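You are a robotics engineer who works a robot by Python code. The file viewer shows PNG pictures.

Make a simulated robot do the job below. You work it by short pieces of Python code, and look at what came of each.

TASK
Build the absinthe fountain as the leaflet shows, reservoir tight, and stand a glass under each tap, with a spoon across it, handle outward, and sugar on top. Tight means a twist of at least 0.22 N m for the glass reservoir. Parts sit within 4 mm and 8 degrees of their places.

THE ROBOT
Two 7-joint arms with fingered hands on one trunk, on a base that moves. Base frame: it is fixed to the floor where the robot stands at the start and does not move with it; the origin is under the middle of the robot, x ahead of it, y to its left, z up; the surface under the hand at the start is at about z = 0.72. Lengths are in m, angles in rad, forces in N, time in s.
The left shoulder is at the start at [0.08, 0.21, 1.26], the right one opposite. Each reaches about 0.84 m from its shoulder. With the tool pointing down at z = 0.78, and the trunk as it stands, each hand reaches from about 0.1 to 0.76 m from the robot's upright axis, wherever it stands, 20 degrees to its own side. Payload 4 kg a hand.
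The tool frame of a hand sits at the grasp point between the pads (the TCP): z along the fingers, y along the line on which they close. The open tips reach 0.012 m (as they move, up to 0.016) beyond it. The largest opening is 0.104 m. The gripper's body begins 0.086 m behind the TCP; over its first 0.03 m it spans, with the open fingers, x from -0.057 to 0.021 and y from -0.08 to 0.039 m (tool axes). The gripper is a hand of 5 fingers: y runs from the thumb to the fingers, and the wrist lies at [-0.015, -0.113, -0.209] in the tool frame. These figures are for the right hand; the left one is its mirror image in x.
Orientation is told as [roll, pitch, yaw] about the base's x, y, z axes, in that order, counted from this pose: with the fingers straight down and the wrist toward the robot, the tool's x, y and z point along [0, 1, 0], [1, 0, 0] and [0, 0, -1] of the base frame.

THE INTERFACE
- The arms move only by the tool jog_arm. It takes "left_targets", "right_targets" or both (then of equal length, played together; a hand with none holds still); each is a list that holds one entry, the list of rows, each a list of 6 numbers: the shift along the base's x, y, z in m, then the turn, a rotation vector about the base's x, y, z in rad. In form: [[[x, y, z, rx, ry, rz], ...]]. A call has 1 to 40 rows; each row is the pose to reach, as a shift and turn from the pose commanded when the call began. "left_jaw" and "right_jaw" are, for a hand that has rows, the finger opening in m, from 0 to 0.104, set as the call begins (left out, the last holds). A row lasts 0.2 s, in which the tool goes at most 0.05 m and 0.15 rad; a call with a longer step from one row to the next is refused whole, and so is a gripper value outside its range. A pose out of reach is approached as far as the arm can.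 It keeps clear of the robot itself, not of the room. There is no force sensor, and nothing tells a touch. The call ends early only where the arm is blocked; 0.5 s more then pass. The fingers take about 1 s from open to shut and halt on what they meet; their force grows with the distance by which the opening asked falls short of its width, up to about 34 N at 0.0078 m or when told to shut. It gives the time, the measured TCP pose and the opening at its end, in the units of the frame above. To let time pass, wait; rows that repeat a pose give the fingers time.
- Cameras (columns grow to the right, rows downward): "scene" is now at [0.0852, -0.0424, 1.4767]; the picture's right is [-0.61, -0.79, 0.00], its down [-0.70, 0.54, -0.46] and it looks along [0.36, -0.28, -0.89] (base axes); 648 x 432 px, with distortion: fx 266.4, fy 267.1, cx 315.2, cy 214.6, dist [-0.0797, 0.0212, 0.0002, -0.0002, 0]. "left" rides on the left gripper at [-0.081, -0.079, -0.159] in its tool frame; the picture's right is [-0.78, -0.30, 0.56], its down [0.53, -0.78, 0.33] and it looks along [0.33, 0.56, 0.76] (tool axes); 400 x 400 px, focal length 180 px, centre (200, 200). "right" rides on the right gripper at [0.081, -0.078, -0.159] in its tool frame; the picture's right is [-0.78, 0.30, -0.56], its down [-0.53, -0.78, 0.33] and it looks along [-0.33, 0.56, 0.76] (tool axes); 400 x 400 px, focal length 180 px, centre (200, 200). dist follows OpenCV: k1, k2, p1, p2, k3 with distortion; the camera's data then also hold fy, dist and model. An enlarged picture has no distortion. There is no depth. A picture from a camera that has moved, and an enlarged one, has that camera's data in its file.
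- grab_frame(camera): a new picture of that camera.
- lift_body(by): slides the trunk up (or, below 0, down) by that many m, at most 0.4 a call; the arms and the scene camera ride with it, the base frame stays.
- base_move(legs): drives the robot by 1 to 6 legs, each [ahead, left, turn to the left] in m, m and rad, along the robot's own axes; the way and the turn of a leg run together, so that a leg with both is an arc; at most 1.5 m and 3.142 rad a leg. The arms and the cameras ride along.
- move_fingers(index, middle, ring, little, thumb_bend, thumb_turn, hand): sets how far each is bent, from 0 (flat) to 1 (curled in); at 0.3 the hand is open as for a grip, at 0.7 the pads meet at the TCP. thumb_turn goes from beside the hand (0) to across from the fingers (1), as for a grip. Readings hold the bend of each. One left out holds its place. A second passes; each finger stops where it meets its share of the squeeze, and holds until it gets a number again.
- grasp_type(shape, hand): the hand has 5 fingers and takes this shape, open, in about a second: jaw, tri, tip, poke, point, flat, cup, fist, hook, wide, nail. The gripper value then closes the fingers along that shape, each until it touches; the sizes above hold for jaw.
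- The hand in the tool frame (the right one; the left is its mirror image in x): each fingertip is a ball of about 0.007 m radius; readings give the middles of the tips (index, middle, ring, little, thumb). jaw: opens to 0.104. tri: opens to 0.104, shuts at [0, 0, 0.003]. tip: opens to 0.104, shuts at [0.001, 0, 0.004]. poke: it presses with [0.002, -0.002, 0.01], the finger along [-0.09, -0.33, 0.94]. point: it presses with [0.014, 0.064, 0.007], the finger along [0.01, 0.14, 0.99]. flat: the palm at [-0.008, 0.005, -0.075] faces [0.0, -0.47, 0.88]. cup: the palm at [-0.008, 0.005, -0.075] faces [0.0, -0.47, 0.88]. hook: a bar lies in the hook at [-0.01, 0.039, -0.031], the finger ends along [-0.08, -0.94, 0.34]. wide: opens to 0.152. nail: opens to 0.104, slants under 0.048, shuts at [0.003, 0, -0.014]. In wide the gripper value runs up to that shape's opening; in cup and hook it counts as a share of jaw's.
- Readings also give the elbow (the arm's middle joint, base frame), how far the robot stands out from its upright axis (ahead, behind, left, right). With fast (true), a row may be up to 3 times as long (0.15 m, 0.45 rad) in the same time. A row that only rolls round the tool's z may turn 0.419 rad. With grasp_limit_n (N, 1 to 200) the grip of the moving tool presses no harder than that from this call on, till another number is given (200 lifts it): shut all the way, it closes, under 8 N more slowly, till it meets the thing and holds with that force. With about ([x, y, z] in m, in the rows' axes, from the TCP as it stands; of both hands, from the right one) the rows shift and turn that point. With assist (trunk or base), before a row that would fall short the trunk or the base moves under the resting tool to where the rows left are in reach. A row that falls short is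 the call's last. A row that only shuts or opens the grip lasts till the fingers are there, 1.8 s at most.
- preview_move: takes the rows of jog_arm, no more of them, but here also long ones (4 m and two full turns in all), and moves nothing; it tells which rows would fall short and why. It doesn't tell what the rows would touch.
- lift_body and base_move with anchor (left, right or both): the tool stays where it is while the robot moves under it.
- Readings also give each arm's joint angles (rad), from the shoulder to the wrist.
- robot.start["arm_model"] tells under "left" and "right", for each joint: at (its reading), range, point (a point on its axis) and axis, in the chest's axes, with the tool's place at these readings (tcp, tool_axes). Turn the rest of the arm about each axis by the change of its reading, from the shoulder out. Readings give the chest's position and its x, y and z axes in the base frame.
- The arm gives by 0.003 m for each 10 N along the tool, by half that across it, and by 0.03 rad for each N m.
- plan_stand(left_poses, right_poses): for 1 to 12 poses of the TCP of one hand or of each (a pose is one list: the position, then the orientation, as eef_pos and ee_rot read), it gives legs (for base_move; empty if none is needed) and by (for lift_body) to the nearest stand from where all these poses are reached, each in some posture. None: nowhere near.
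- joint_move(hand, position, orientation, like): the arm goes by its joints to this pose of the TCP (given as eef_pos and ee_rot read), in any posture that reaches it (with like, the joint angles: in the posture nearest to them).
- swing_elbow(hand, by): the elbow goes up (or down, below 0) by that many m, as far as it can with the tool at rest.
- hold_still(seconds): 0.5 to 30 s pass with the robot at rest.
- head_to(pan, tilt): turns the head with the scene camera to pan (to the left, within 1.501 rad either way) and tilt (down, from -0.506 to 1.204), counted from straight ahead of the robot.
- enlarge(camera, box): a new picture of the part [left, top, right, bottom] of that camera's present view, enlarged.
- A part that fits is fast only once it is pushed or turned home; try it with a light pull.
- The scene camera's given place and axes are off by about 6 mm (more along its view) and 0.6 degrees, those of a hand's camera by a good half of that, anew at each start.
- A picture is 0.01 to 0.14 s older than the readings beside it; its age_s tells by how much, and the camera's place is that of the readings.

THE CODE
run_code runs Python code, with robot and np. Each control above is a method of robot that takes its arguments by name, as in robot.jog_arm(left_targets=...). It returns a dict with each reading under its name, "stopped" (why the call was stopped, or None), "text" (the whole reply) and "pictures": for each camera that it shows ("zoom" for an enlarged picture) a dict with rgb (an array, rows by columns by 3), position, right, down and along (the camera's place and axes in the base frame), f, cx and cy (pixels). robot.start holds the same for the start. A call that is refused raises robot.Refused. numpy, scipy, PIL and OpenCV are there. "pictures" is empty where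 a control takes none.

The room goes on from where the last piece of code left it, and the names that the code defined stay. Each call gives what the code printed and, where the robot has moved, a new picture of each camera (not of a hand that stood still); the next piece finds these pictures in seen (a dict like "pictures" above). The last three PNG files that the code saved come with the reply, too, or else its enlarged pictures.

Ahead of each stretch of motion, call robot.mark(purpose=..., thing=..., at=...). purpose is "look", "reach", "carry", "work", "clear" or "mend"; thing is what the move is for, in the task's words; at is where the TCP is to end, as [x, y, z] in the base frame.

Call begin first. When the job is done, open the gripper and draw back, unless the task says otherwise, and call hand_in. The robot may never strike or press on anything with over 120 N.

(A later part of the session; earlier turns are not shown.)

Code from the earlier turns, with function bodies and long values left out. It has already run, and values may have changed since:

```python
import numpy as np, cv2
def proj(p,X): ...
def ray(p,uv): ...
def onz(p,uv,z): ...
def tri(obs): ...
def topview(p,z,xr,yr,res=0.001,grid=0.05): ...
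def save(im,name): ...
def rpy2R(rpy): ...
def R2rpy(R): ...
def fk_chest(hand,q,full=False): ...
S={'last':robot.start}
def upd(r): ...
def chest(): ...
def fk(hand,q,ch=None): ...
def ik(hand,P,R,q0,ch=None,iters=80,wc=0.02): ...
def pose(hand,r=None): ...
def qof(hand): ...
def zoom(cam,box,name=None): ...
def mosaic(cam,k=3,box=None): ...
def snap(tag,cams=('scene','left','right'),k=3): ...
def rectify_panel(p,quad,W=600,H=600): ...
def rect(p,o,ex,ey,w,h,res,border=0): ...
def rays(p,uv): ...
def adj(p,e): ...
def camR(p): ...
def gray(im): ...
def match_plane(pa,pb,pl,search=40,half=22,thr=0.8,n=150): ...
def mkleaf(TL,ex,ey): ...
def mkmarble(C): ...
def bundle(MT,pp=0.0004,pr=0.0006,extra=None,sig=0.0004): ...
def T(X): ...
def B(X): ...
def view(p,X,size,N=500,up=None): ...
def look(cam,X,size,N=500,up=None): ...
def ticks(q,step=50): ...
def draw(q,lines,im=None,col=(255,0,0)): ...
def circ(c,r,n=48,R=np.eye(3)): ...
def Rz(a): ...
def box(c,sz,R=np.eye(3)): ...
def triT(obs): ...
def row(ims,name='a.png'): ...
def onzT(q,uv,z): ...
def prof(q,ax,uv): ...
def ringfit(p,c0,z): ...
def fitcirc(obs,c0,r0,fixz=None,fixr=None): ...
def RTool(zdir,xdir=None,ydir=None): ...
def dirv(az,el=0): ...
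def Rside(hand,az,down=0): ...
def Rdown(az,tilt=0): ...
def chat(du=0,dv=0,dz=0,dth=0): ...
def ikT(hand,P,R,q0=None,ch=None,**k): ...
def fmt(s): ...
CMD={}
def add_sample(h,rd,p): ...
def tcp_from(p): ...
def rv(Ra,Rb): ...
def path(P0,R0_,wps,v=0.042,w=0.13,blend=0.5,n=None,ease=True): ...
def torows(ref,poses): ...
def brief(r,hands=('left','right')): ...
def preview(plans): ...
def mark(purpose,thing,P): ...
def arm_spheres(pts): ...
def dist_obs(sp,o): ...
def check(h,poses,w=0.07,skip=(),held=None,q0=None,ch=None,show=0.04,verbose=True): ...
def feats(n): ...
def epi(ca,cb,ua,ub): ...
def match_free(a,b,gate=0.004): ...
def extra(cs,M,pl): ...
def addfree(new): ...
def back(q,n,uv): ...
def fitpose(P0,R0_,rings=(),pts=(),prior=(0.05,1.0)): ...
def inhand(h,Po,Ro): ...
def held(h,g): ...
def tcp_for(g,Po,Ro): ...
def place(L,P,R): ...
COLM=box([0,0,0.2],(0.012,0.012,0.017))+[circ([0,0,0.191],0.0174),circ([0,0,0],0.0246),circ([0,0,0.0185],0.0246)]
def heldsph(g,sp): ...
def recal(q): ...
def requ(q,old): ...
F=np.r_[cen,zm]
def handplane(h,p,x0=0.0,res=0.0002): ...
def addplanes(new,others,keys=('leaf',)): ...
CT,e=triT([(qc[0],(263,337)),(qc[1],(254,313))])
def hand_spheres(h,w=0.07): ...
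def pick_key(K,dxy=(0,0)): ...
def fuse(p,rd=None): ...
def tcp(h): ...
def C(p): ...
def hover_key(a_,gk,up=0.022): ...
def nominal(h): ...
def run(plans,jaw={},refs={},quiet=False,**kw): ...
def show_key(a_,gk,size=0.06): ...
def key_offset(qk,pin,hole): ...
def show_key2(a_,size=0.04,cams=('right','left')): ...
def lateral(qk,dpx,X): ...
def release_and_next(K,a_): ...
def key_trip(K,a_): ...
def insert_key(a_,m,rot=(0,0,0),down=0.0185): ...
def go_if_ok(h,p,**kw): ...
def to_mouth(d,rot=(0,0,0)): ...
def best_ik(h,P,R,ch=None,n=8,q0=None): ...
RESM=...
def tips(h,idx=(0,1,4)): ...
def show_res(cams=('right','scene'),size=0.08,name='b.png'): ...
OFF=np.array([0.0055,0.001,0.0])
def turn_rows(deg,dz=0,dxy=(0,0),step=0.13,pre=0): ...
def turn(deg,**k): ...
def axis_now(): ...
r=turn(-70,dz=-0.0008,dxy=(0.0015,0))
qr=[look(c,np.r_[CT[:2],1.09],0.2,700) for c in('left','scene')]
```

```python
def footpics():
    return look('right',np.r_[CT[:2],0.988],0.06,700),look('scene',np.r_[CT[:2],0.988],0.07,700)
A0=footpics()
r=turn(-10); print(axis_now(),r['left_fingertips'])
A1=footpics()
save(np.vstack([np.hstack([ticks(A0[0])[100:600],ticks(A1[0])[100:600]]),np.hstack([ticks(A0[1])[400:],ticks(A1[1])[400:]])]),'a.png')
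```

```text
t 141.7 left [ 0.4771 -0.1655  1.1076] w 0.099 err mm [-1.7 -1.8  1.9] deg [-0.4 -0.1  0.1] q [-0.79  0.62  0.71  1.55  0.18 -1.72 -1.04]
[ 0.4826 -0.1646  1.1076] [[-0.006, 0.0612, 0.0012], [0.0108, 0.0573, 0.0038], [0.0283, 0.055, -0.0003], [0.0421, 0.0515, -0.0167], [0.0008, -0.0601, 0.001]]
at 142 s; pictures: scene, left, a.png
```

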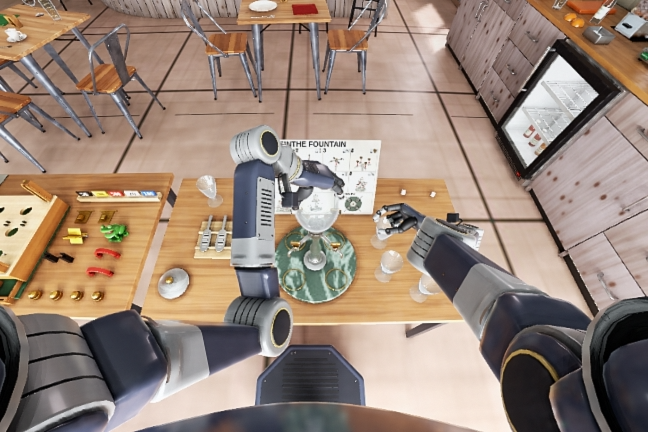

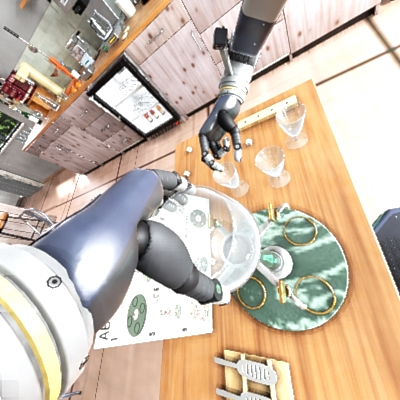

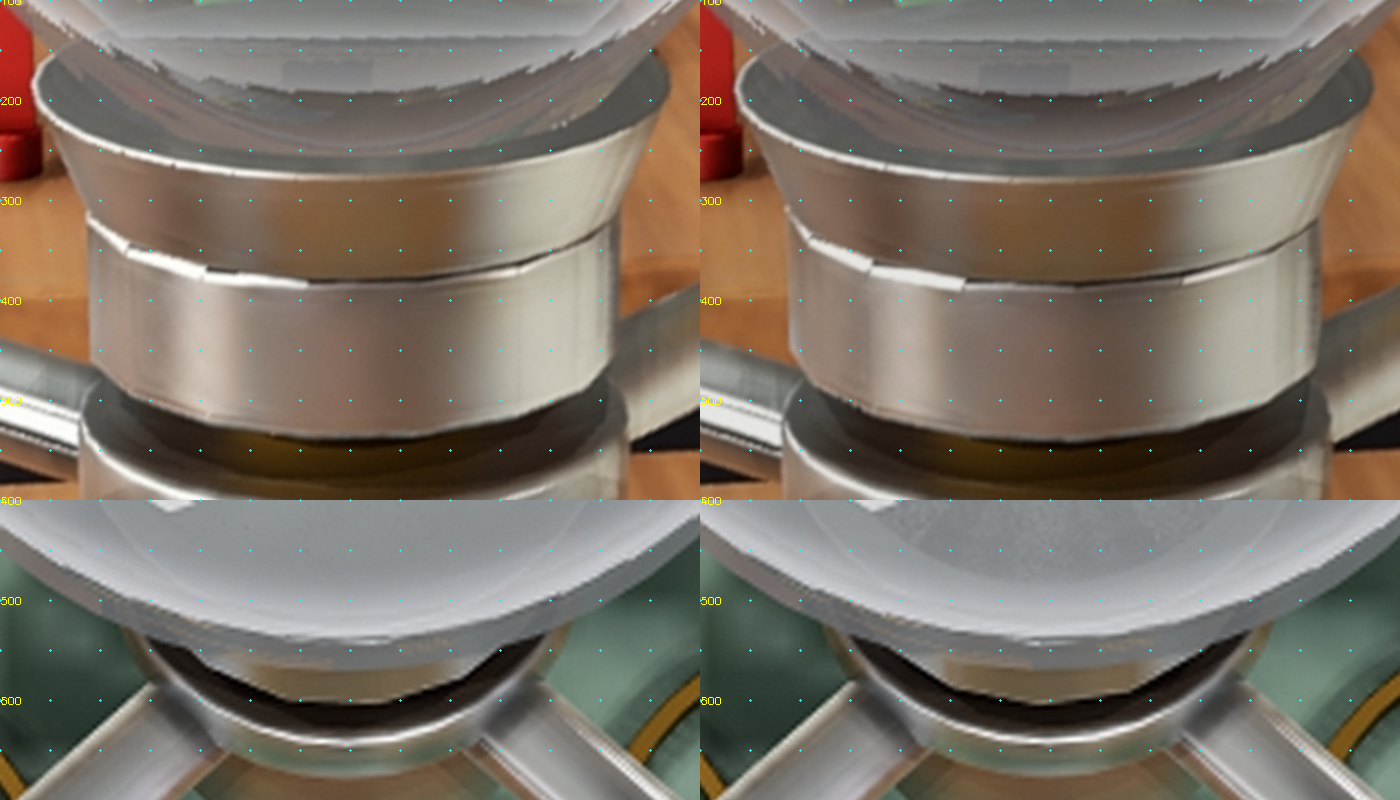

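```python
def gap(q=None,show=False):
    q=q or look('right',np.r_[CT[:2],0.982],0.06,700)
    g=cv2.cvtColor(q['rgb'],cv2.COLOR_RGB2GRAY).astype(float)[:,325:375].mean(1); d=np.gradient(cv2.GaussianBlur(g[:,None],(1,0),0,sigmaY=1.5)[:,0])
    pk=[(i,round(d[i],1)) for i in range(100,699) if abs(d[i])>2.5 and abs(d[i])>=abs(d[i-1]) and abs(d[i])>abs(d[i+1])]
    print('edges',[(i,float(v)) for i,v in pk]); return q
GP=[gap()]
r=turn(-60,dz=-0.001,pre=-0.001,dxy=(0.0015,0)); print(axis_now(),r['left_fingertips'])
GP.append(gap()); row([ticks(q) for q in GP],'a.png')
```

```text
edges [(127, -12.6), (192, -3.4), (210, 6.6), (216, -8.6), (314, -4.6), (320, 13.2), (326, -6.7), (476, -17.1), (484, 5.2), (523, 2.6), (541, 9.0), (682, -8.4), (690, 3.3), (695, 3.5)]
t 144.2 left [ 0.4801 -0.1598  1.1072] w 0.1096 err mm [-2.1 -1.3  3.4] deg [-0.4  0.3 -0.3] q [-0.3   0.87  0.04  0.96  0.63 -2.03 -1.76]
[ 0.4837 -0.1641  1.1072] [[-0.0063, 0.0604, 0.0012], [0.0108, 0.0573, 0.0038], [0.0283, 0.055, -0.0003], [0.0421, 0.0515, -0.0167], [0.0007, -0.058, 0.0009]]
edges [(120, -11.5), (202, 8.4), (209, -9.1), (306, -6.2), (312, 13.8), (318, -5.0), (467, -15.0), (474, 4.8), (508, 2.7), (531, 9.0), (671, -6.9), (680, 3.7), (689, 3.3)]
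at 144 s; pictures: scene, left, a.png
```

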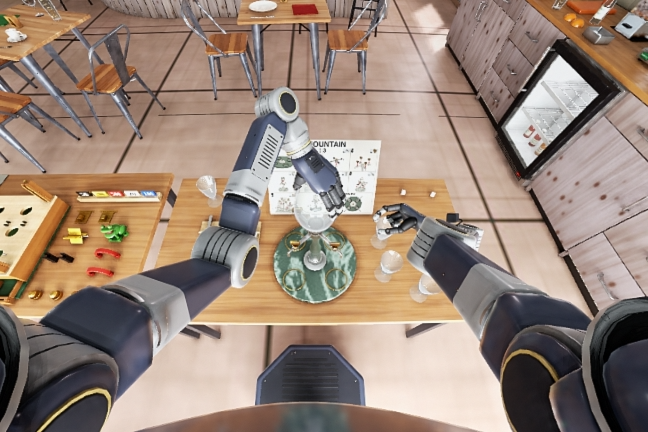

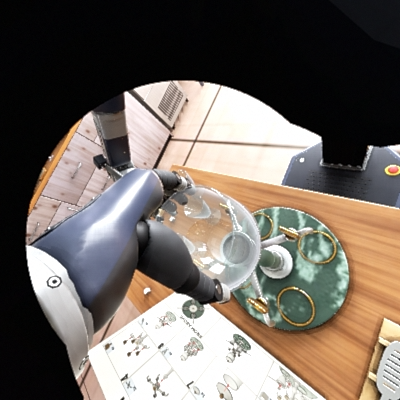

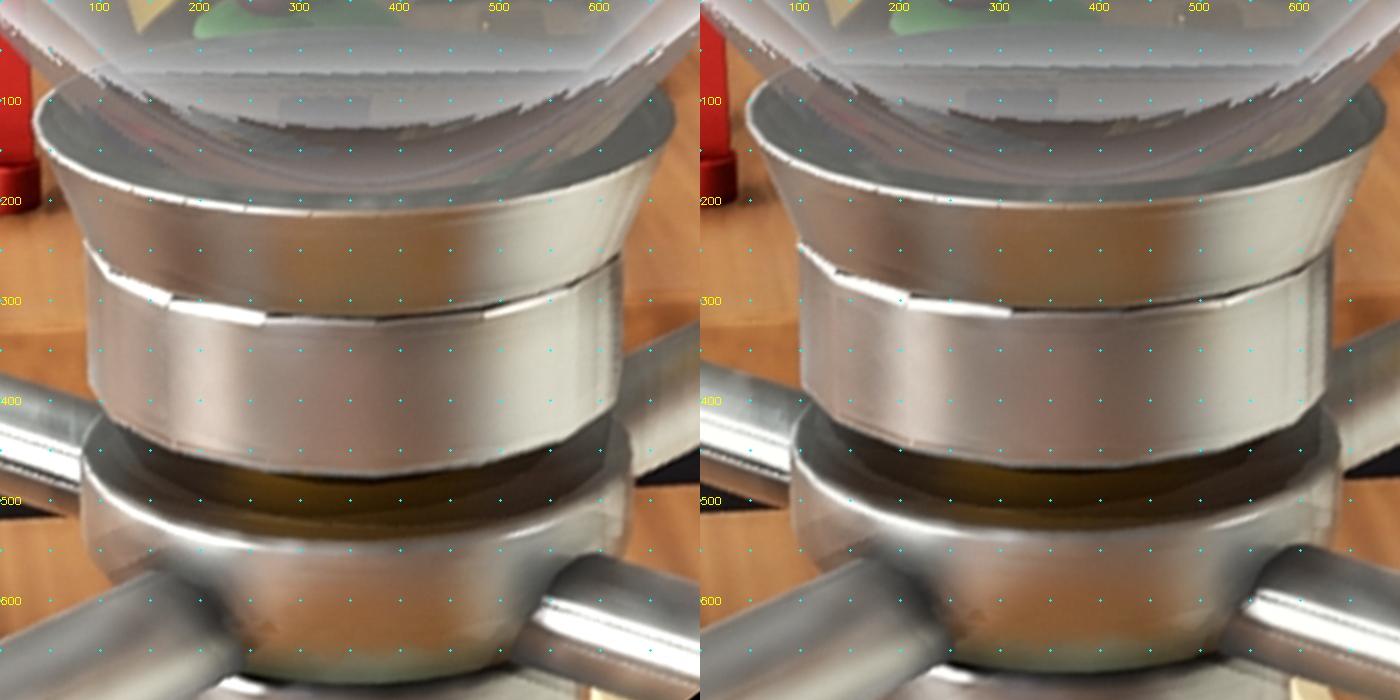

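```python
def regrip(az_to,z,first=False):
    Pk,Rk=CMD['left']
    run({'left':[(Pk,Rk)]},refs={'left':(Pk,Rk)},jaw={'left':0.135},quiet=True)
    P,R=tcp('left'); az=np.degrees(np.arctan2(R[1,1],R[0,1]))
    n=int(np.ceil(np.radians(az_to-az)/0.14))+1; w=np.ones(n); w[0]=w[-1]=0.5; s=np.cumsum(w)/w.sum(); Pt=np.r_[CT[:2],z]
    p=[(P+(Pt-P)*min(1,x*4),Rdown(az+(az_to-az)*x)) for x in s]
    return p
Pk,Rk=CMD['left']; run({'left':[(Pk+[0,0,0.003],Rk)]},refs={'left':(Pk,Rk)},quiet=True)
p=regrip(80,1.106); print(robot.preview_move(left_targets=[torows(tcp('left'),p)])['text'].splitlines()[0]); check('left',p,w=0.135)
g=gap()
qr=[look(c,np.r_[CT[:2],1.09],0.2,600) for c in('left','scene','right')]; row([draw(q,place(RESM[:3],np.r_[CT[:2],0.980],np.eye(3))+tips('left',range(5)),ticks(q)) for q in qr],'a.png')
```

```text
left hand would fall short: row 24, 25, 26, 27, 28 (row 24: joint 6, 7 at its end (1 is at the shoulder); short by 0.001 m and 1.588 rad; another posture of the arm reaches the last pose; with assist the robot looks for a place from which the rows are in reach)
left 28 rows; ik err 0.000 max dq 0.45 marg 0.04 | end q=[-1.18  1.08  1.1   0.98 -1.55 -1.74  1.67] ep=0.000 er=0.00 marg=0.27 elbow=[ 0.16 -0.19  1.28] wrist=[ 0.45 -0.27  1.32]
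   near: []
edges [(130, -10.2), (213, 8.0), (220, -9.3), (317, -6.8), (323, 13.9), (329, -5.5), (477, -15.0), (484, 3.7), (542, 8.1), (681, -7.2), (689, 3.4), (695, 3.5)]
at 146 s; pictures: scene, left, a.png
```

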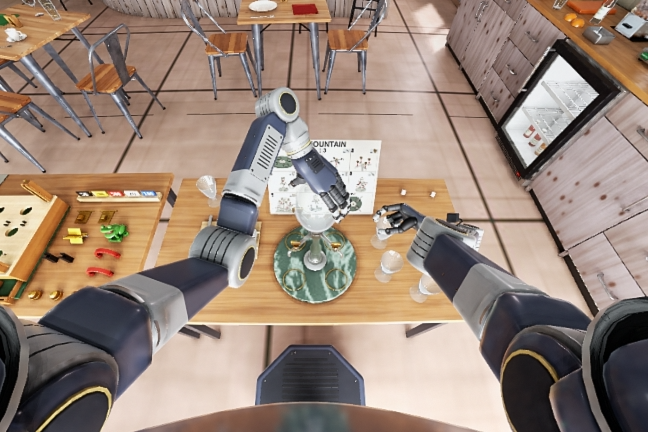

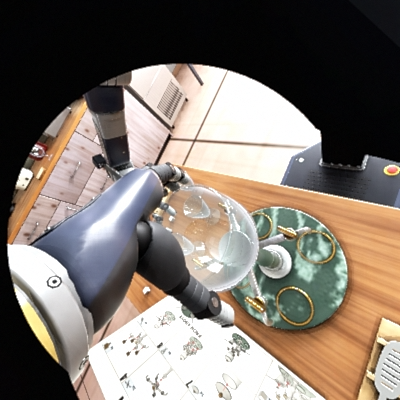

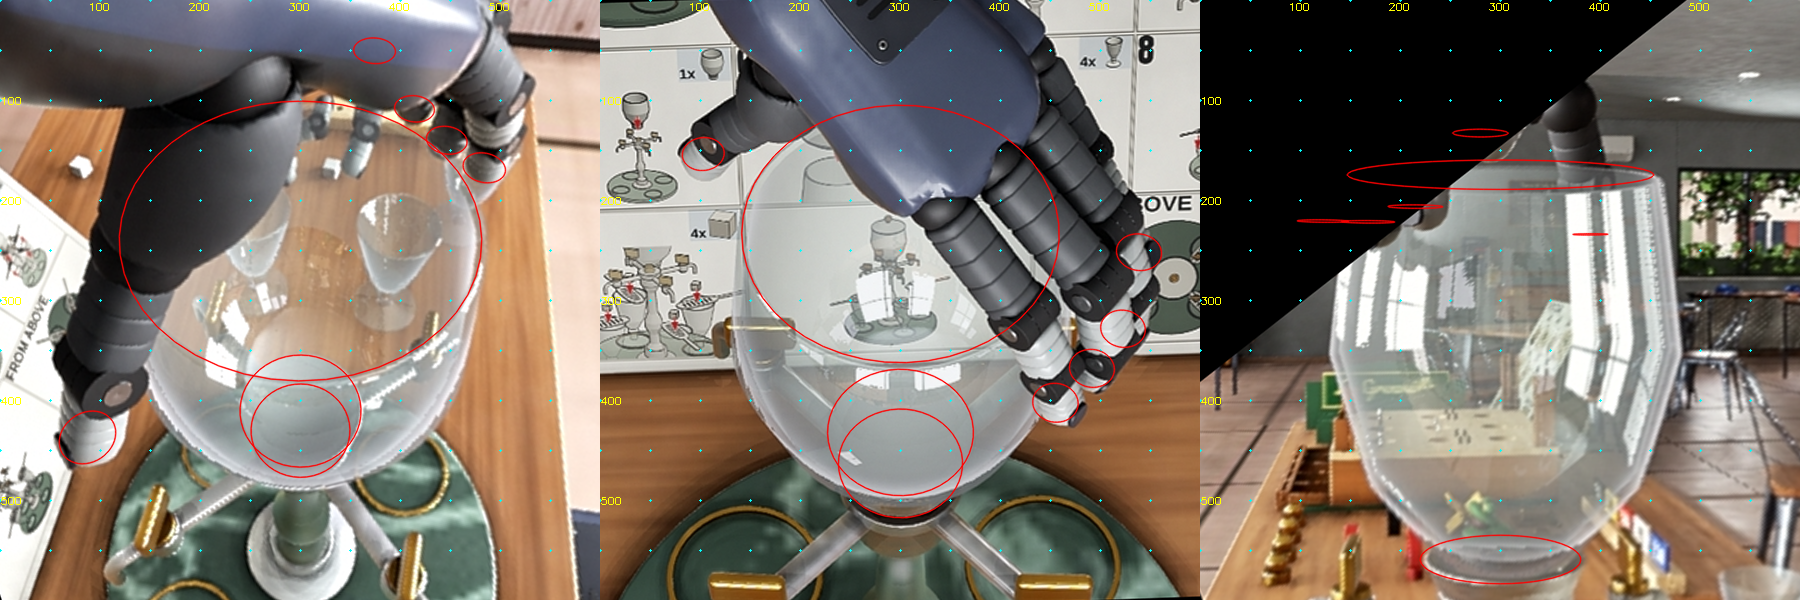

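```python
def torows(ref,poses):
    out=[];prev=np.zeros(3)
    for P,R in poses:
        v=rv(ref[1],R); a=np.linalg.norm(v)
        if a>1e-6: v=min([v,v*(1-2*np.pi/a)],key=lambda c:np.linalg.norm(c-prev))
        prev=v; out.append([float(x) for x in np.r_[B(P-ref[0]),B(v)]])
    return out
pv=robot.preview_move(left_targets=[torows(tcp('left'),p)])['text']; print(pv.splitlines()[0])
if pv.startswith('every'):
    r=run({'left':p})
    qr=[look(c,np.r_[CT[:2],1.09],0.2,600) for c in('left','scene')]; row([draw(q,place(RESM[:3],np.r_[CT[:2],0.980],np.eye(3))+tips('left',range(5)),ticks(q)) for q in qr],'a.png')
```

```text
every row is in reach
t 152.0 left [ 0.4849 -0.1663  1.106 ] w 0.1349 err mm [ 0.3 -0.7 -0. ] deg [ 0.   0.2 -0. ] q [-0.93  0.88  0.4   0.98 -0.97 -2.01  1.76]
at 152 s; pictures: scene, left, a.png
```

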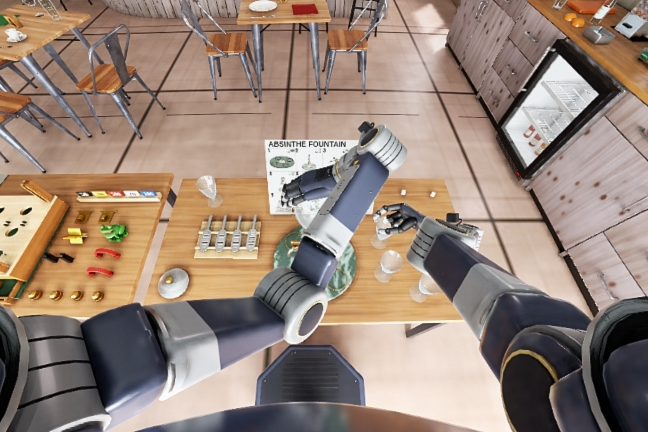

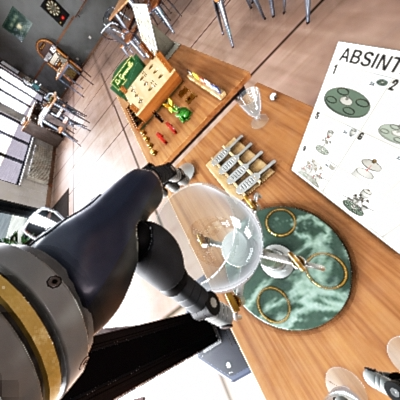

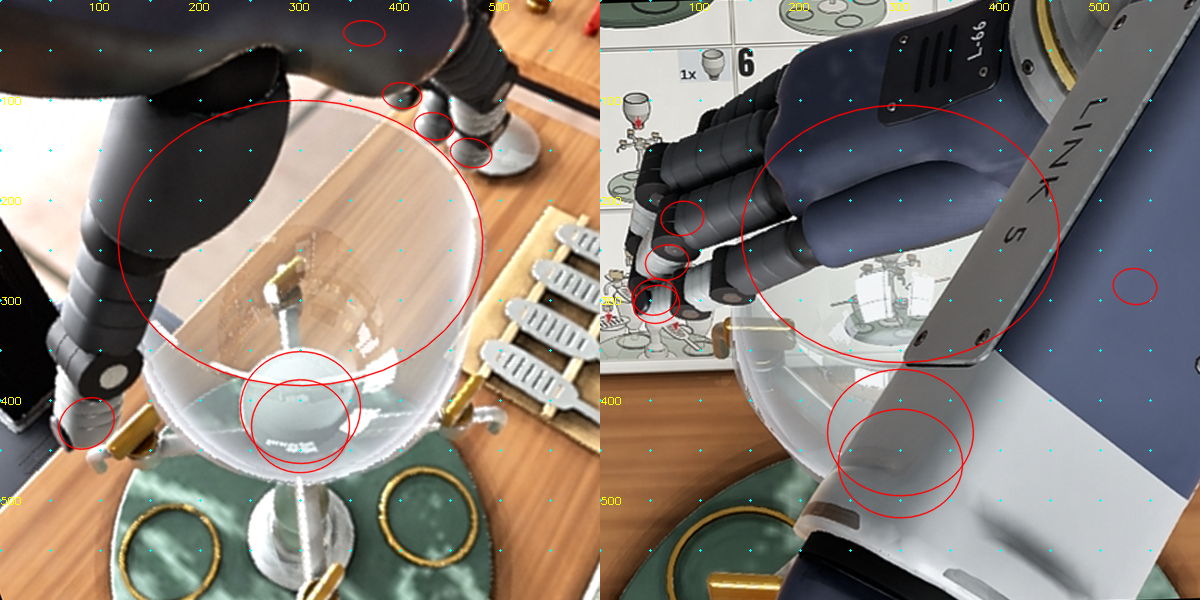

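```python
OFF=np.zeros(3)
def close_left(lim):
    Pk,Rk=CMD['left']; return run({'left':[(Pk,Rk)]},refs={'left':(Pk,Rk)},jaw={'left':0.0},grasp_limit_n=lim)
r=close_left(6); print(r['left_fingertips'])
r=turn(-190,dz=-0.002,step=0.14); print(r['left_fingertips'])
GP.append(gap()); row([ticks(q) for q in GP[-2:]],'a.png')
```

```text
t 153.5 left [ 0.4861 -0.1662  1.1077] w 0.1064 err mm [ 1.6 -0.7  1.7] deg [ 0.3 -0.1  0. ] q [-0.93  0.88  0.4   0.98 -0.98 -2.01  1.76]
[[-0.0061, 0.0638, -0.0002], [0.0113, 0.053, 0.0041], [0.0268, 0.054, 0.0001], [0.0432, 0.056, -0.0185], [-0.0005, -0.0656, -0.0024]]
t 158.8 left [ 0.4848 -0.1664  1.107 ] w 0.1052 err mm [ 0.3 -0.9  3. ] deg [-0.2 -0.2  0.4] q [-0.38  0.77  0.22  1.14  0.53 -1.92 -1.49]
[[-0.006, 0.0633, 0.0009], [0.0113, 0.053, 0.0041], [0.0283, 0.0503, 0.0011], [0.0436, 0.0587, -0.0209], [0.0, -0.0626, -0.0002]]
edges [(129, -8.6), (193, -2.8), (211, 12.4), (218, -11.5), (320, 13.4), (327, -6.2), (473, -9.6), (527, 7.3), (666, -4.5), (676, 3.9)]
at 159 s; pictures: scene, left, a.png
```

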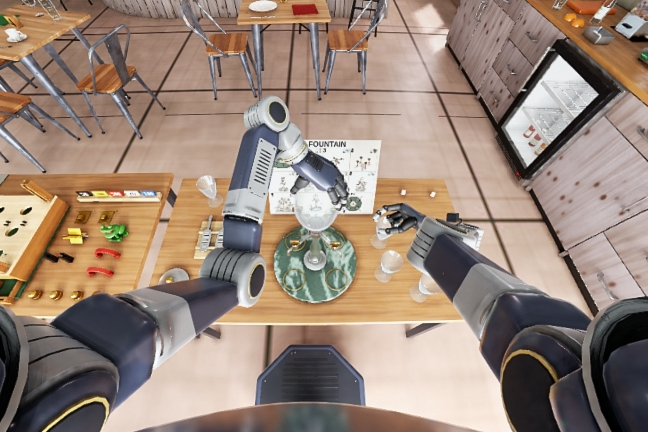

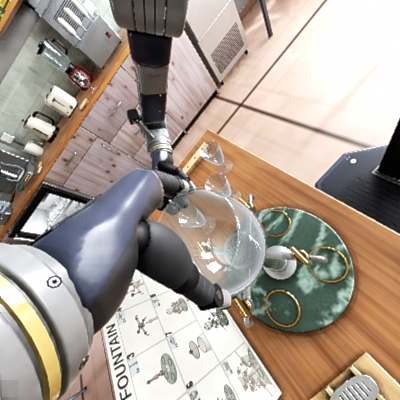

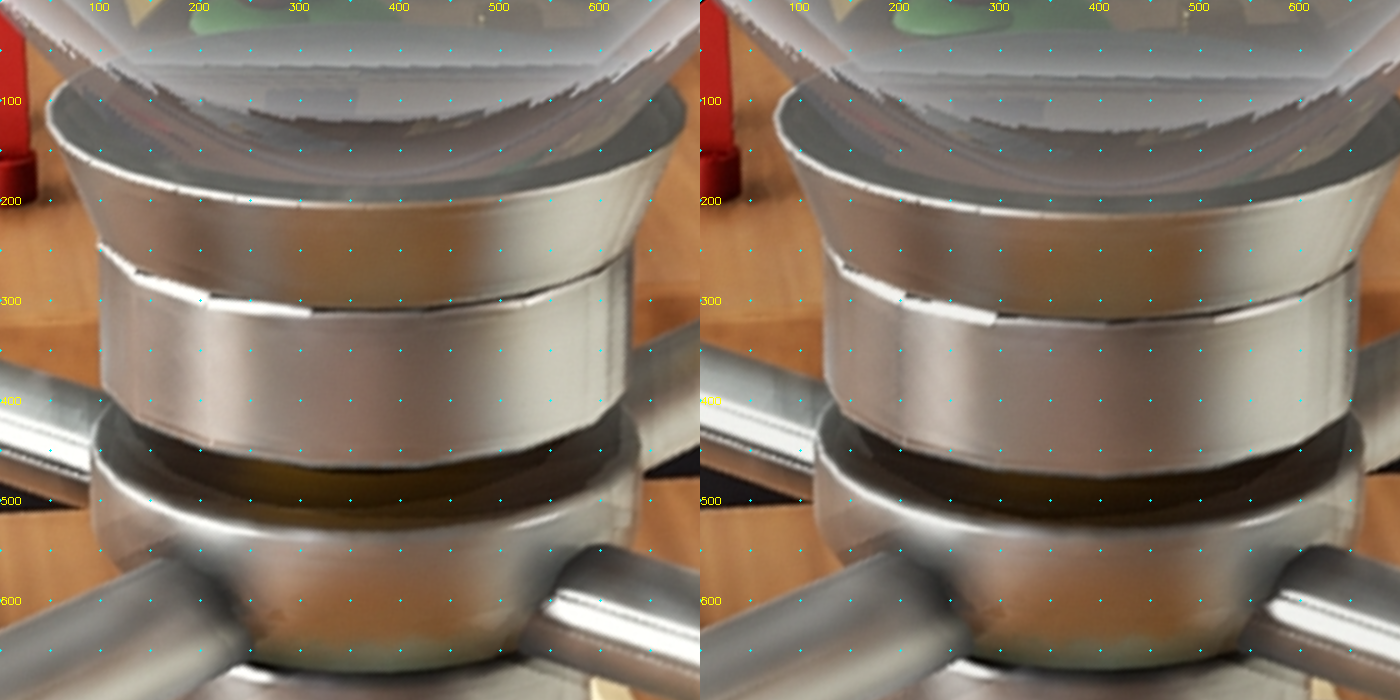

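```python
def base_pose():
    p=C(zoom('scene',[268,218,364,310])); out=[]
    for a in(135,225):
        out.append(ringfit(p,F+0.105*dirv(a),F[2]+0.001)[:2])
    d=out[0]-out[1]; yaw=np.arctan2(d[1],d[0])-np.pi/2; c=(out[0]+out[1])/2+0.0744*dirv(np.degrees(yaw))[:2]
    print('base centre',c,'yaw %.2f'%np.degrees(yaw)); return c,yaw
base_pose()
def cycle(z,deg=190,lim=6):
    Pk,Rk=CMD['left']; dz=tcp('left')[0][2]-Pk[2]
    if dz>0.002: run({'left':[(Pk+[0,0,dz-0.0005],Rk)]},refs={'left':(Pk,Rk)},quiet=True)
    p=regrip(80,z)
    if go_if_ok('left',p) is None: return False
    r=close_left(lim); print(r['left_fingertips'])
    r=turn(-deg,dz=-0.0012*deg/190,step=0.14)
    if r is None or r['stopped']: return False
    GP.append(gap()); base_pose(); return True
if cycle(1.105): cycle(1.104)
row([ticks(q) for q in GP[-2:]],'a.png')
```

```text
base centre [ 0.4847 -0.1651] yaw 0.24
t 167.0 left [ 0.4843 -0.1644  1.1039] w 0.135 err mm [-0.3  1.2 -1.1] deg [ 0.1 -0.1 -0.2] q [-0.97  0.88  0.49  1.   -1.04 -1.98  1.73]
t 168.7 left [ 0.4843 -0.1646  1.1056] w 0.1027 err mm [-0.3  1.   0.6] deg [-0.  -0.2 -0.2] q [-0.97  0.89  0.49  1.   -1.04 -1.98  1.73]
[[-0.0056, 0.0631, 0.0011], [0.011, 0.0574, 0.0039], [0.0283, 0.0526, 0.0006], [0.0426, 0.0497, -0.0153], [0.001, -0.0694, -0.0036]]
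t 174.2 left [ 0.4844 -0.1649  1.1061] w 0.1006 err mm [-0.1  0.7  2.3] deg [-0.1 -0.1 -0.2] q [-0.43  0.78  0.3   1.14  0.46 -1.95 -1.54]
edges [(149, -10.1), (214, -3.1), (233, 9.2), (240, -7.5), (337, -6.2), (342, 13.3), (349, -3.9), (494, -10.7), (536, 9.6), (675, -7.1), (683, 3.1), (691, 3.5)]
base centre [ 0.4845 -0.1652] yaw 0.24
t 181.4 left [ 0.4856 -0.1652  1.1046] w 0.1353 err mm [1.  0.3 0.6] deg [ 0.1 -0.1  0.3] q [-1.    0.91  0.57  0.99 -1.11 -1.96  1.73]
t 183.3 left [ 0.4857 -0.1657  1.1051] w 0.1089 err mm [ 1.1 -0.2  1.1] deg [ 0.2 -0.1  0. ] q [-1.    0.91  0.57  0.99 -1.11 -1.96  1.72]
[[-0.0063, 0.0616, 0.0009], [0.0112, 0.0606, 0.0033], [0.0271, 0.0547, 0.0006], [0.0433, 0.0603, -0.0213], [-0.0008, -0.0598, 0.0]]
t 188.7 left [ 0.4848 -0.1644  1.1044] w 0.0989 err mm [0.2 1.1 1.6] deg [-0.4 -0.2 -0.1] q [-0.45  0.78  0.34  1.14  0.44 -1.94 -1.56]
edges [(103, -8.5), (109, 3.2), (157, -10.9), (224, -4.0), (243, 8.3), (249, -9.2), (344, -3.1), (350, 11.7), (356, -4.8), (502, -11.2), (535, 10.3), (670, -7.4), (683, 3.9)]
base centre [ 0.4847 -0.1651] yaw 0.24
at 189 s; pictures: scene, left, a.png
```

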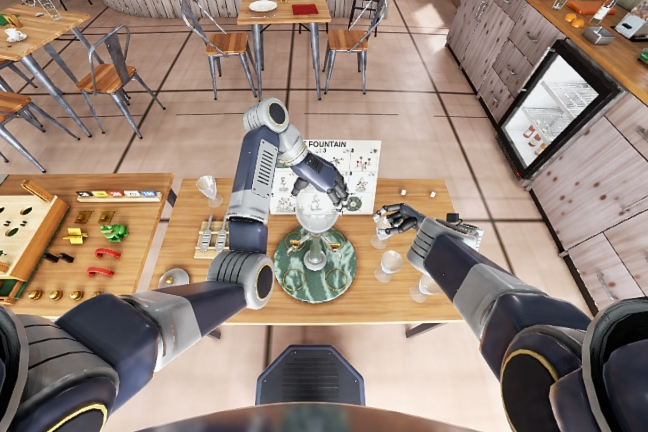

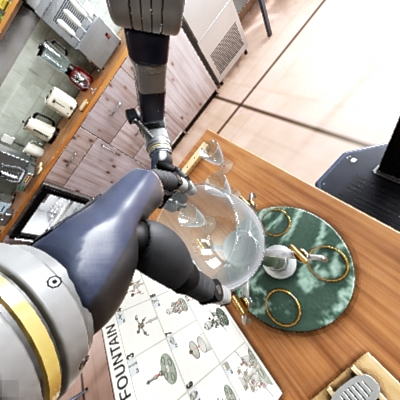

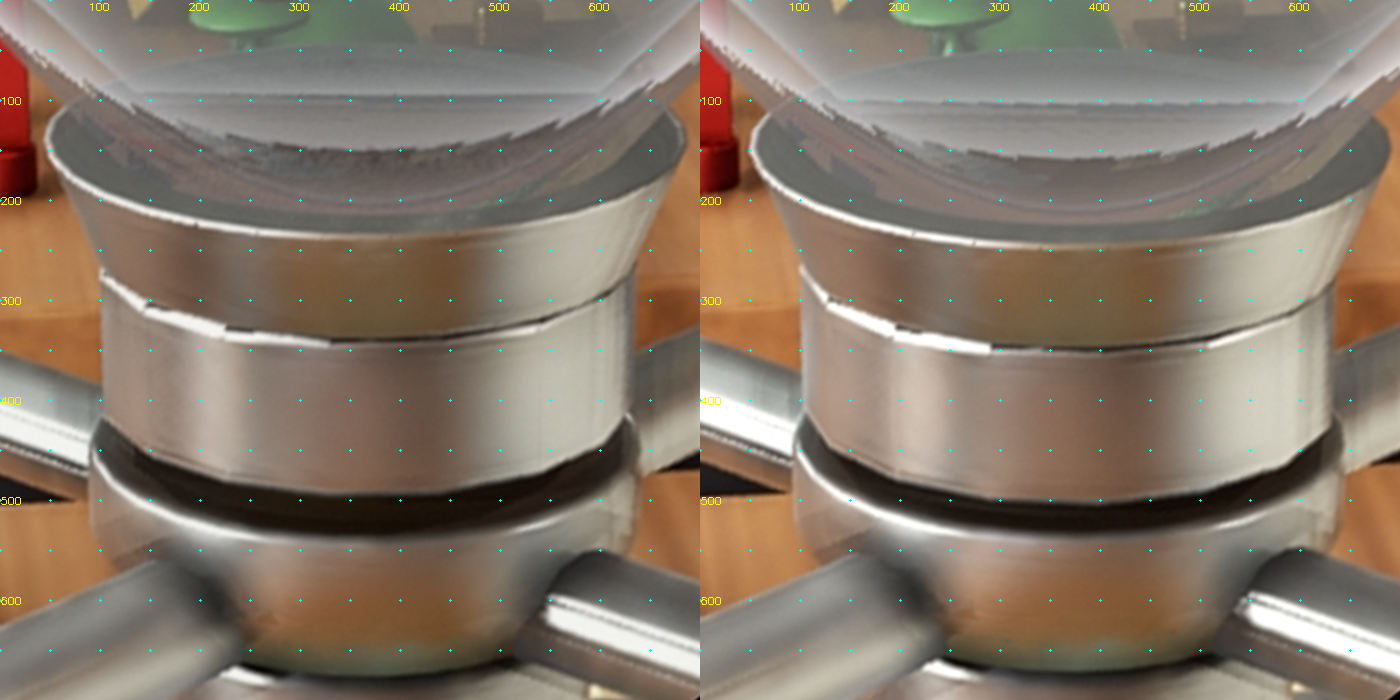

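```python
cycle(1.103); row([ticks(q) for q in GP[-2:]],'a.png')
```

```text
t 195.7 left [ 0.4839 -0.1664  1.1028] w 0.1361 err mm [-0.7 -0.8 -0.2] deg [-0.  -0.2  0.1] q [-1.01  0.91  0.59  0.99 -1.12 -1.95  1.73]
t 197.8 left [ 0.4847 -0.1662  1.1028] w 0.1088 err mm [ 0.2 -0.7 -0.2] deg [-0.1 -0.2  0. ] q [-1.01  0.91  0.58  0.99 -1.12 -1.95  1.72]
[[-0.006, 0.063, 0.0001], [0.0115, 0.0581, 0.0041], [0.0273, 0.0537, -0.0001], [0.0426, 0.0541, -0.0183], [-0.0007, -0.0589, 0.0009]]
t 203.1 left [ 0.4841 -0.1646  1.1024] w 0.1069 err mm [-0.5  0.9  0.6] deg [ 0.1  0.2 -0.1] q [-0.46  0.79  0.36  1.13  0.42 -1.95 -1.56]
edges [(118, -7.9), (124, 3.4), (137, 2.6), (173, -13.6), (258, 4.7), (265, -8.3), (360, -2.8), (366, 11.4), (373, -5.6), (518, -11.8), (538, 9.1), (673, -6.7), (682, 3.4)]
base centre [ 0.4848 -0.1651] yaw 0.24
at 203 s; pictures: scene, left, a.png
```

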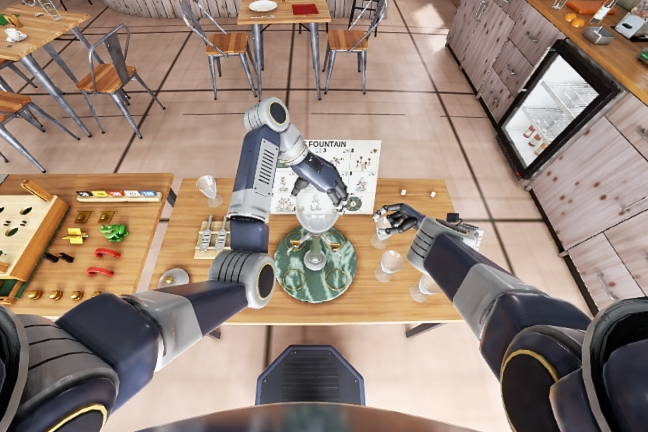

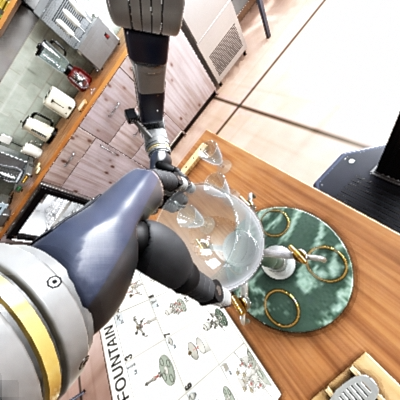

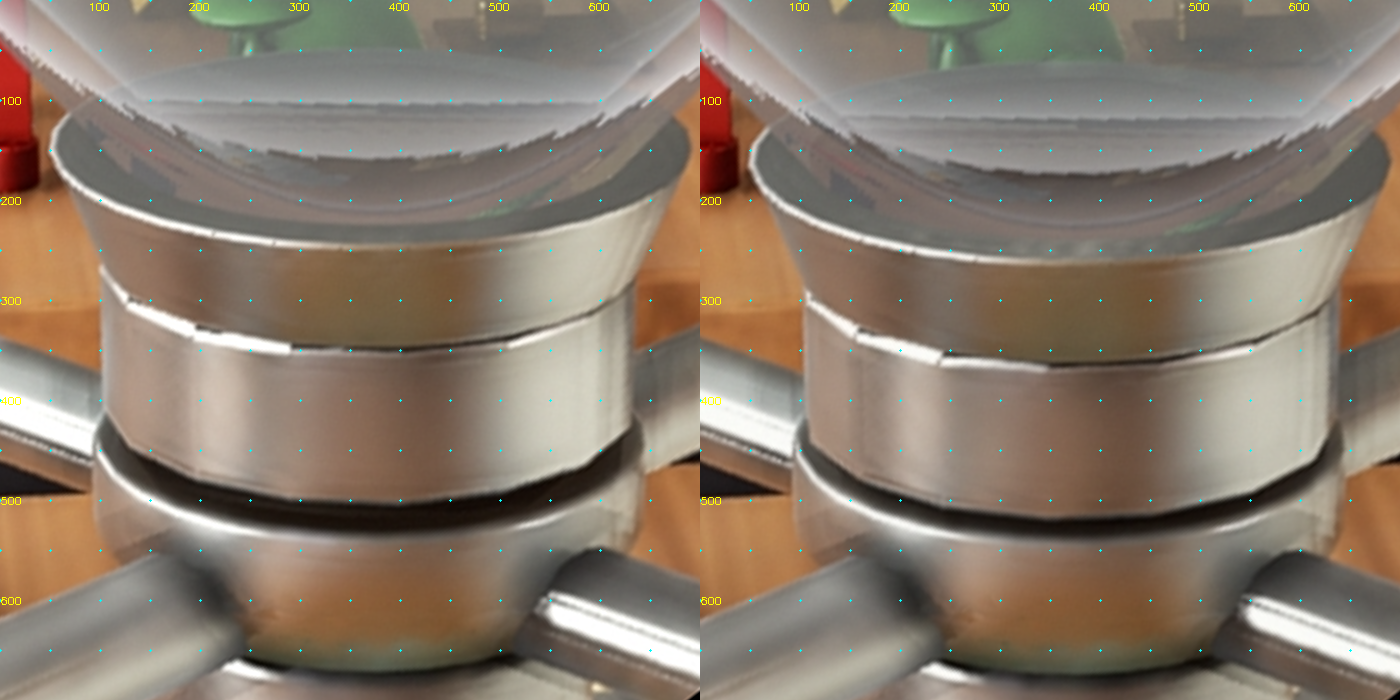

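```python
cycle(1.102); row([ticks(q) for q in GP[-2:]],'a.png')
```

```text
t 209.8 left [ 0.4858 -0.1679  1.1016] w 0.1348 err mm [ 1.2 -2.4 -0.4] deg [ 0.5  0.  -0.2] q [-1.02  0.92  0.6   0.97 -1.13 -1.94  1.73]
t 211.9 left [ 0.4853 -0.1671  1.1034] w 0.1056 err mm [ 0.8 -1.6  1.4] deg [ 0.7  0.  -0.4] q [-1.02  0.92  0.6   0.98 -1.14 -1.94  1.72]
[[-0.0055, 0.0649, 0.0004], [0.0106, 0.0569, 0.0038], [0.0265, 0.0559, -0.0004], [0.0431, 0.0532, -0.0168], [0.0004, -0.061, 0.0008]]
t 217.4 left [ 0.4849 -0.1666  1.102 ] w 0.0938 err mm [ 0.3 -1.1  1.2] deg [-0.2 -0.3  0.3] q [-0.47  0.78  0.36  1.14  0.42 -1.94 -1.56]
edges [(107, -2.8), (190, 6.4), (212, -5.7), (291, 6.5), (319, -3.3), (455, -4.3), (476, 8.0), (505, -4.8), (515, -4.6), (653, 4.9)]
base centre [ 0.4844 -0.1652] yaw 0.21
at 217 s; pictures: scene, left, a.png
```

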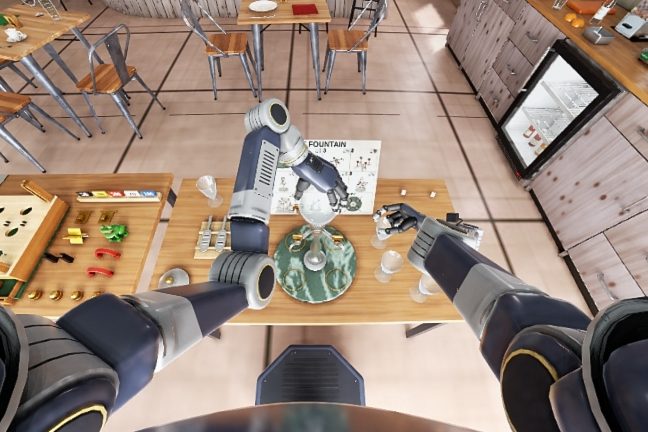

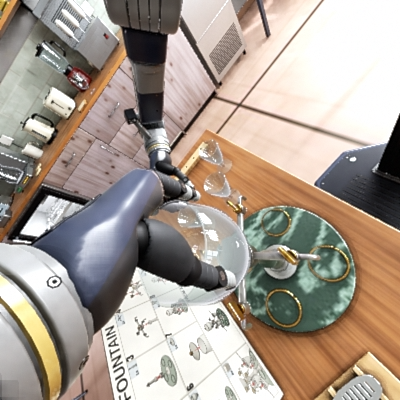

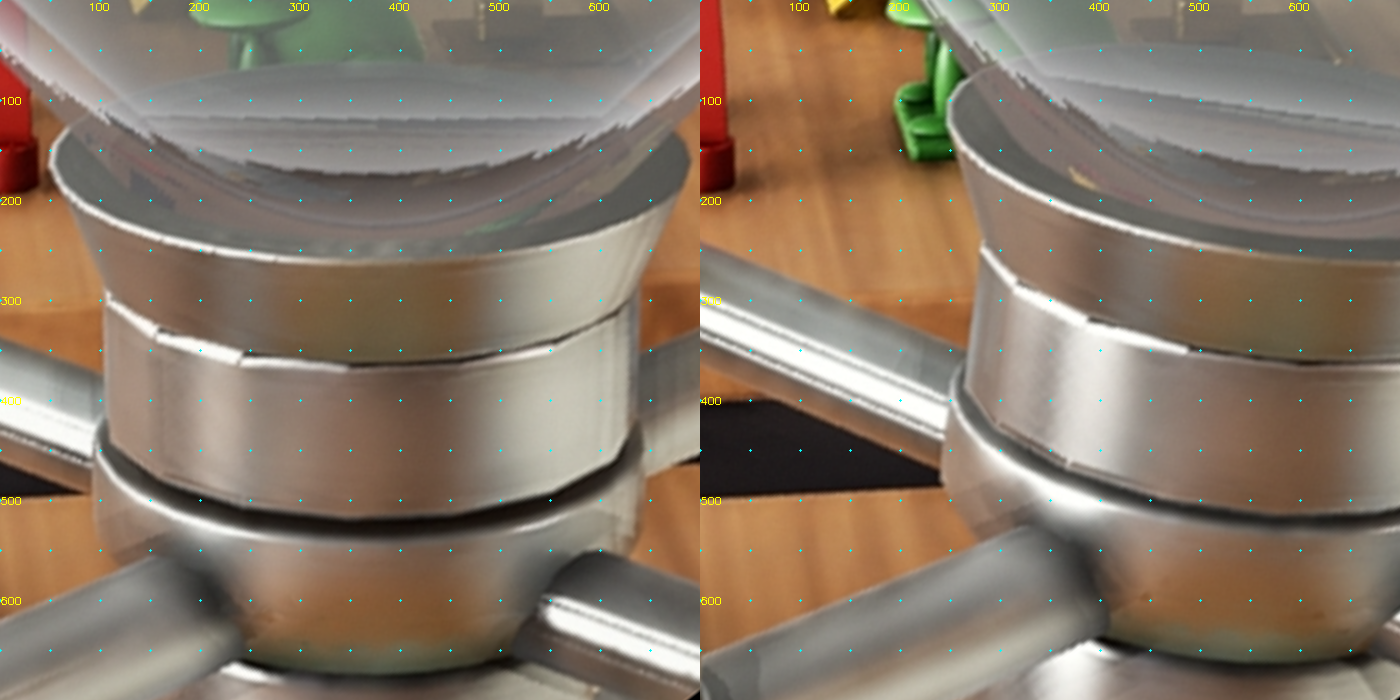

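```python
print(r['left_fingertips'] if r else None, S['last']['left_fingertips'],S['last']['left_bend'])
qa=look('right',np.r_[CT[:2],0.93],0.46,800); qb=look('scene',np.r_[CT[:2],0.95],0.36,800)
L=place(RESM[:3],np.r_[CT[:2],0.9745],np.eye(3))+place(COLM[-3:],np.r_[0.4847,-0.1651,0.75],np.eye(3))
row([draw(q,L+tips('left',range(5)),ticks(q)) for q in(qa,qb)],'a.png')
qc=look('left',np.r_[CT[:2],1.09],0.22,600); qd=look('right',np.r_[CT[:2],0.76],0.1,600); qe=look('right',np.r_[CT[:2],0.95]+[0.012,0,0],0.08,600)
row([draw(qc,L[:2]+tips('left',range(5)),ticks(qc)),ticks(qd),ticks(qe)],'b.png')
```

```text
[[-0.006, 0.0633, 0.0009], [0.0113, 0.053, 0.0041], [0.0283, 0.0503, 0.0011], [0.0436, 0.0587, -0.0209], [0.0, -0.0626, -0.0002]] [[-0.0059, 0.0518, 0.0053], [0.0124, 0.055, 0.0035], [0.0284, 0.0533, 0.0003], [0.0431, 0.0553, -0.0186], [-0.0085, -0.0499, 0.0046]] [0.34, 0.34, 0.34, 0.33, 0.35, 0.94]
at 217 s; pictures: a.png, b.png
```

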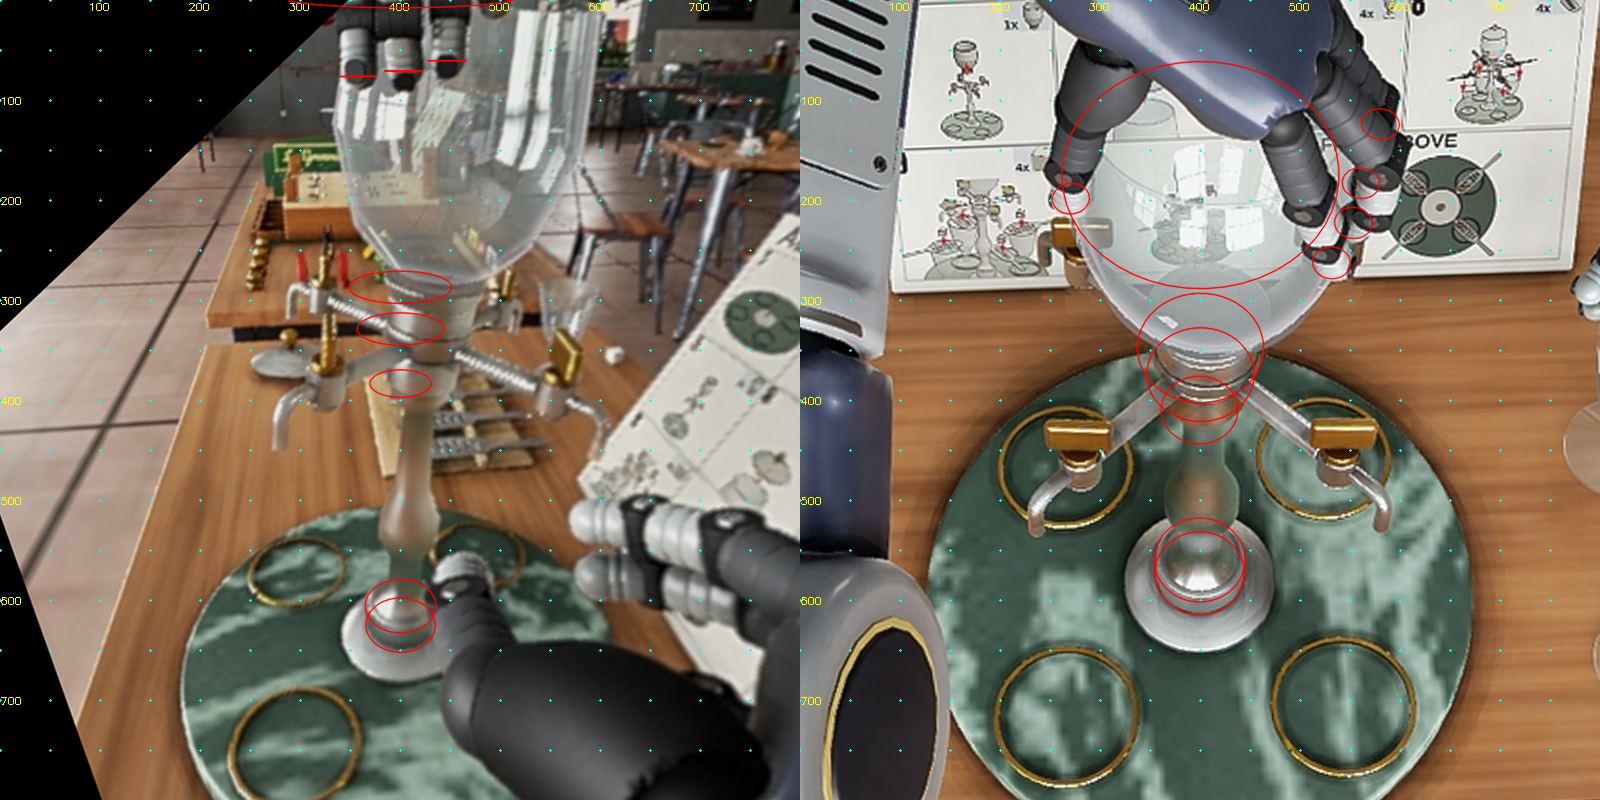

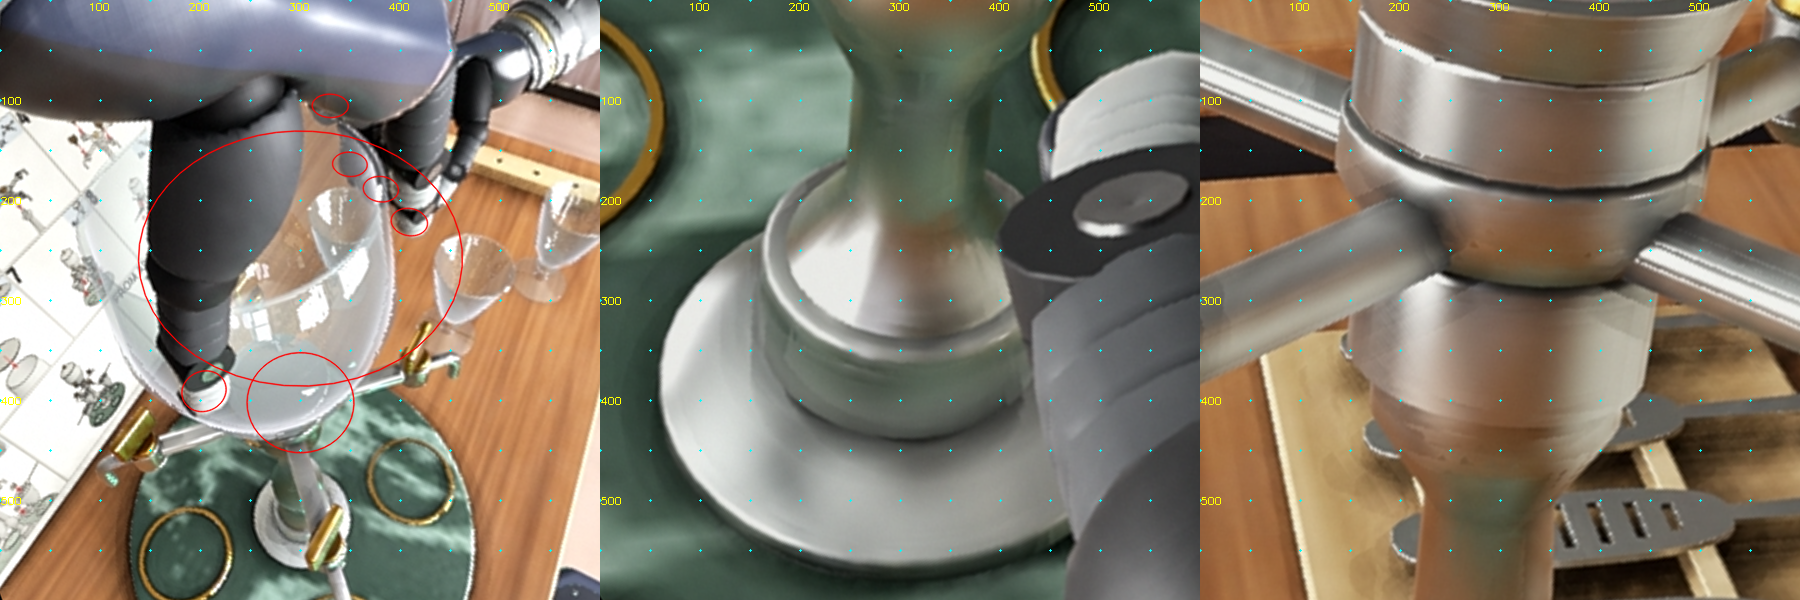

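```python
rim=fitcirc([(qc,[(90,200),(250,305),(350,278),(140,285)])],np.r_[CT[:2]+[0.03,0],1.125],0.05,fixz=1.125,fixr=0.0505); print(rim)
Pk,Rk=CMD['left']; mark('mend','glass reservoir',Pk+[-0.025,0.003,0])
r=run({'left':path(Pk,Rk,[(Pk+[-0.025,0.003,0.001],None)],n=6)},refs={'left':(Pk,Rk)}); print(r['left_fingertips'])
qa=look('right',np.r_[CT[:2],0.93],0.46,700); qb=look('scene',np.r_[CT[:2],0.95],0.36,700)
row([draw(q,L+tips('left',range(5)),ticks(q)) for q in(qa,qb)],'a.png')
```

```text
(array([ 0.5126, -0.1785,  1.125 ,  0.0505]), np.float64(1.04))
t 219.1 left [ 0.4598 -0.1646  1.1014] w 0.0829 err mm [ 0.3 -2.  -0.4] deg [-0.1  0.1 -0.3] q [-0.5   0.71  0.37  1.26  0.44 -1.98 -1.53]
[[-0.0059, 0.0481, 0.0045], [0.0123, 0.0475, 0.0034], [0.0284, 0.055, 0.0011], [0.043, 0.0592, -0.0204], [-0.0056, -0.046, 0.0029]]
at 219 s; pictures: scene, left, a.png
```

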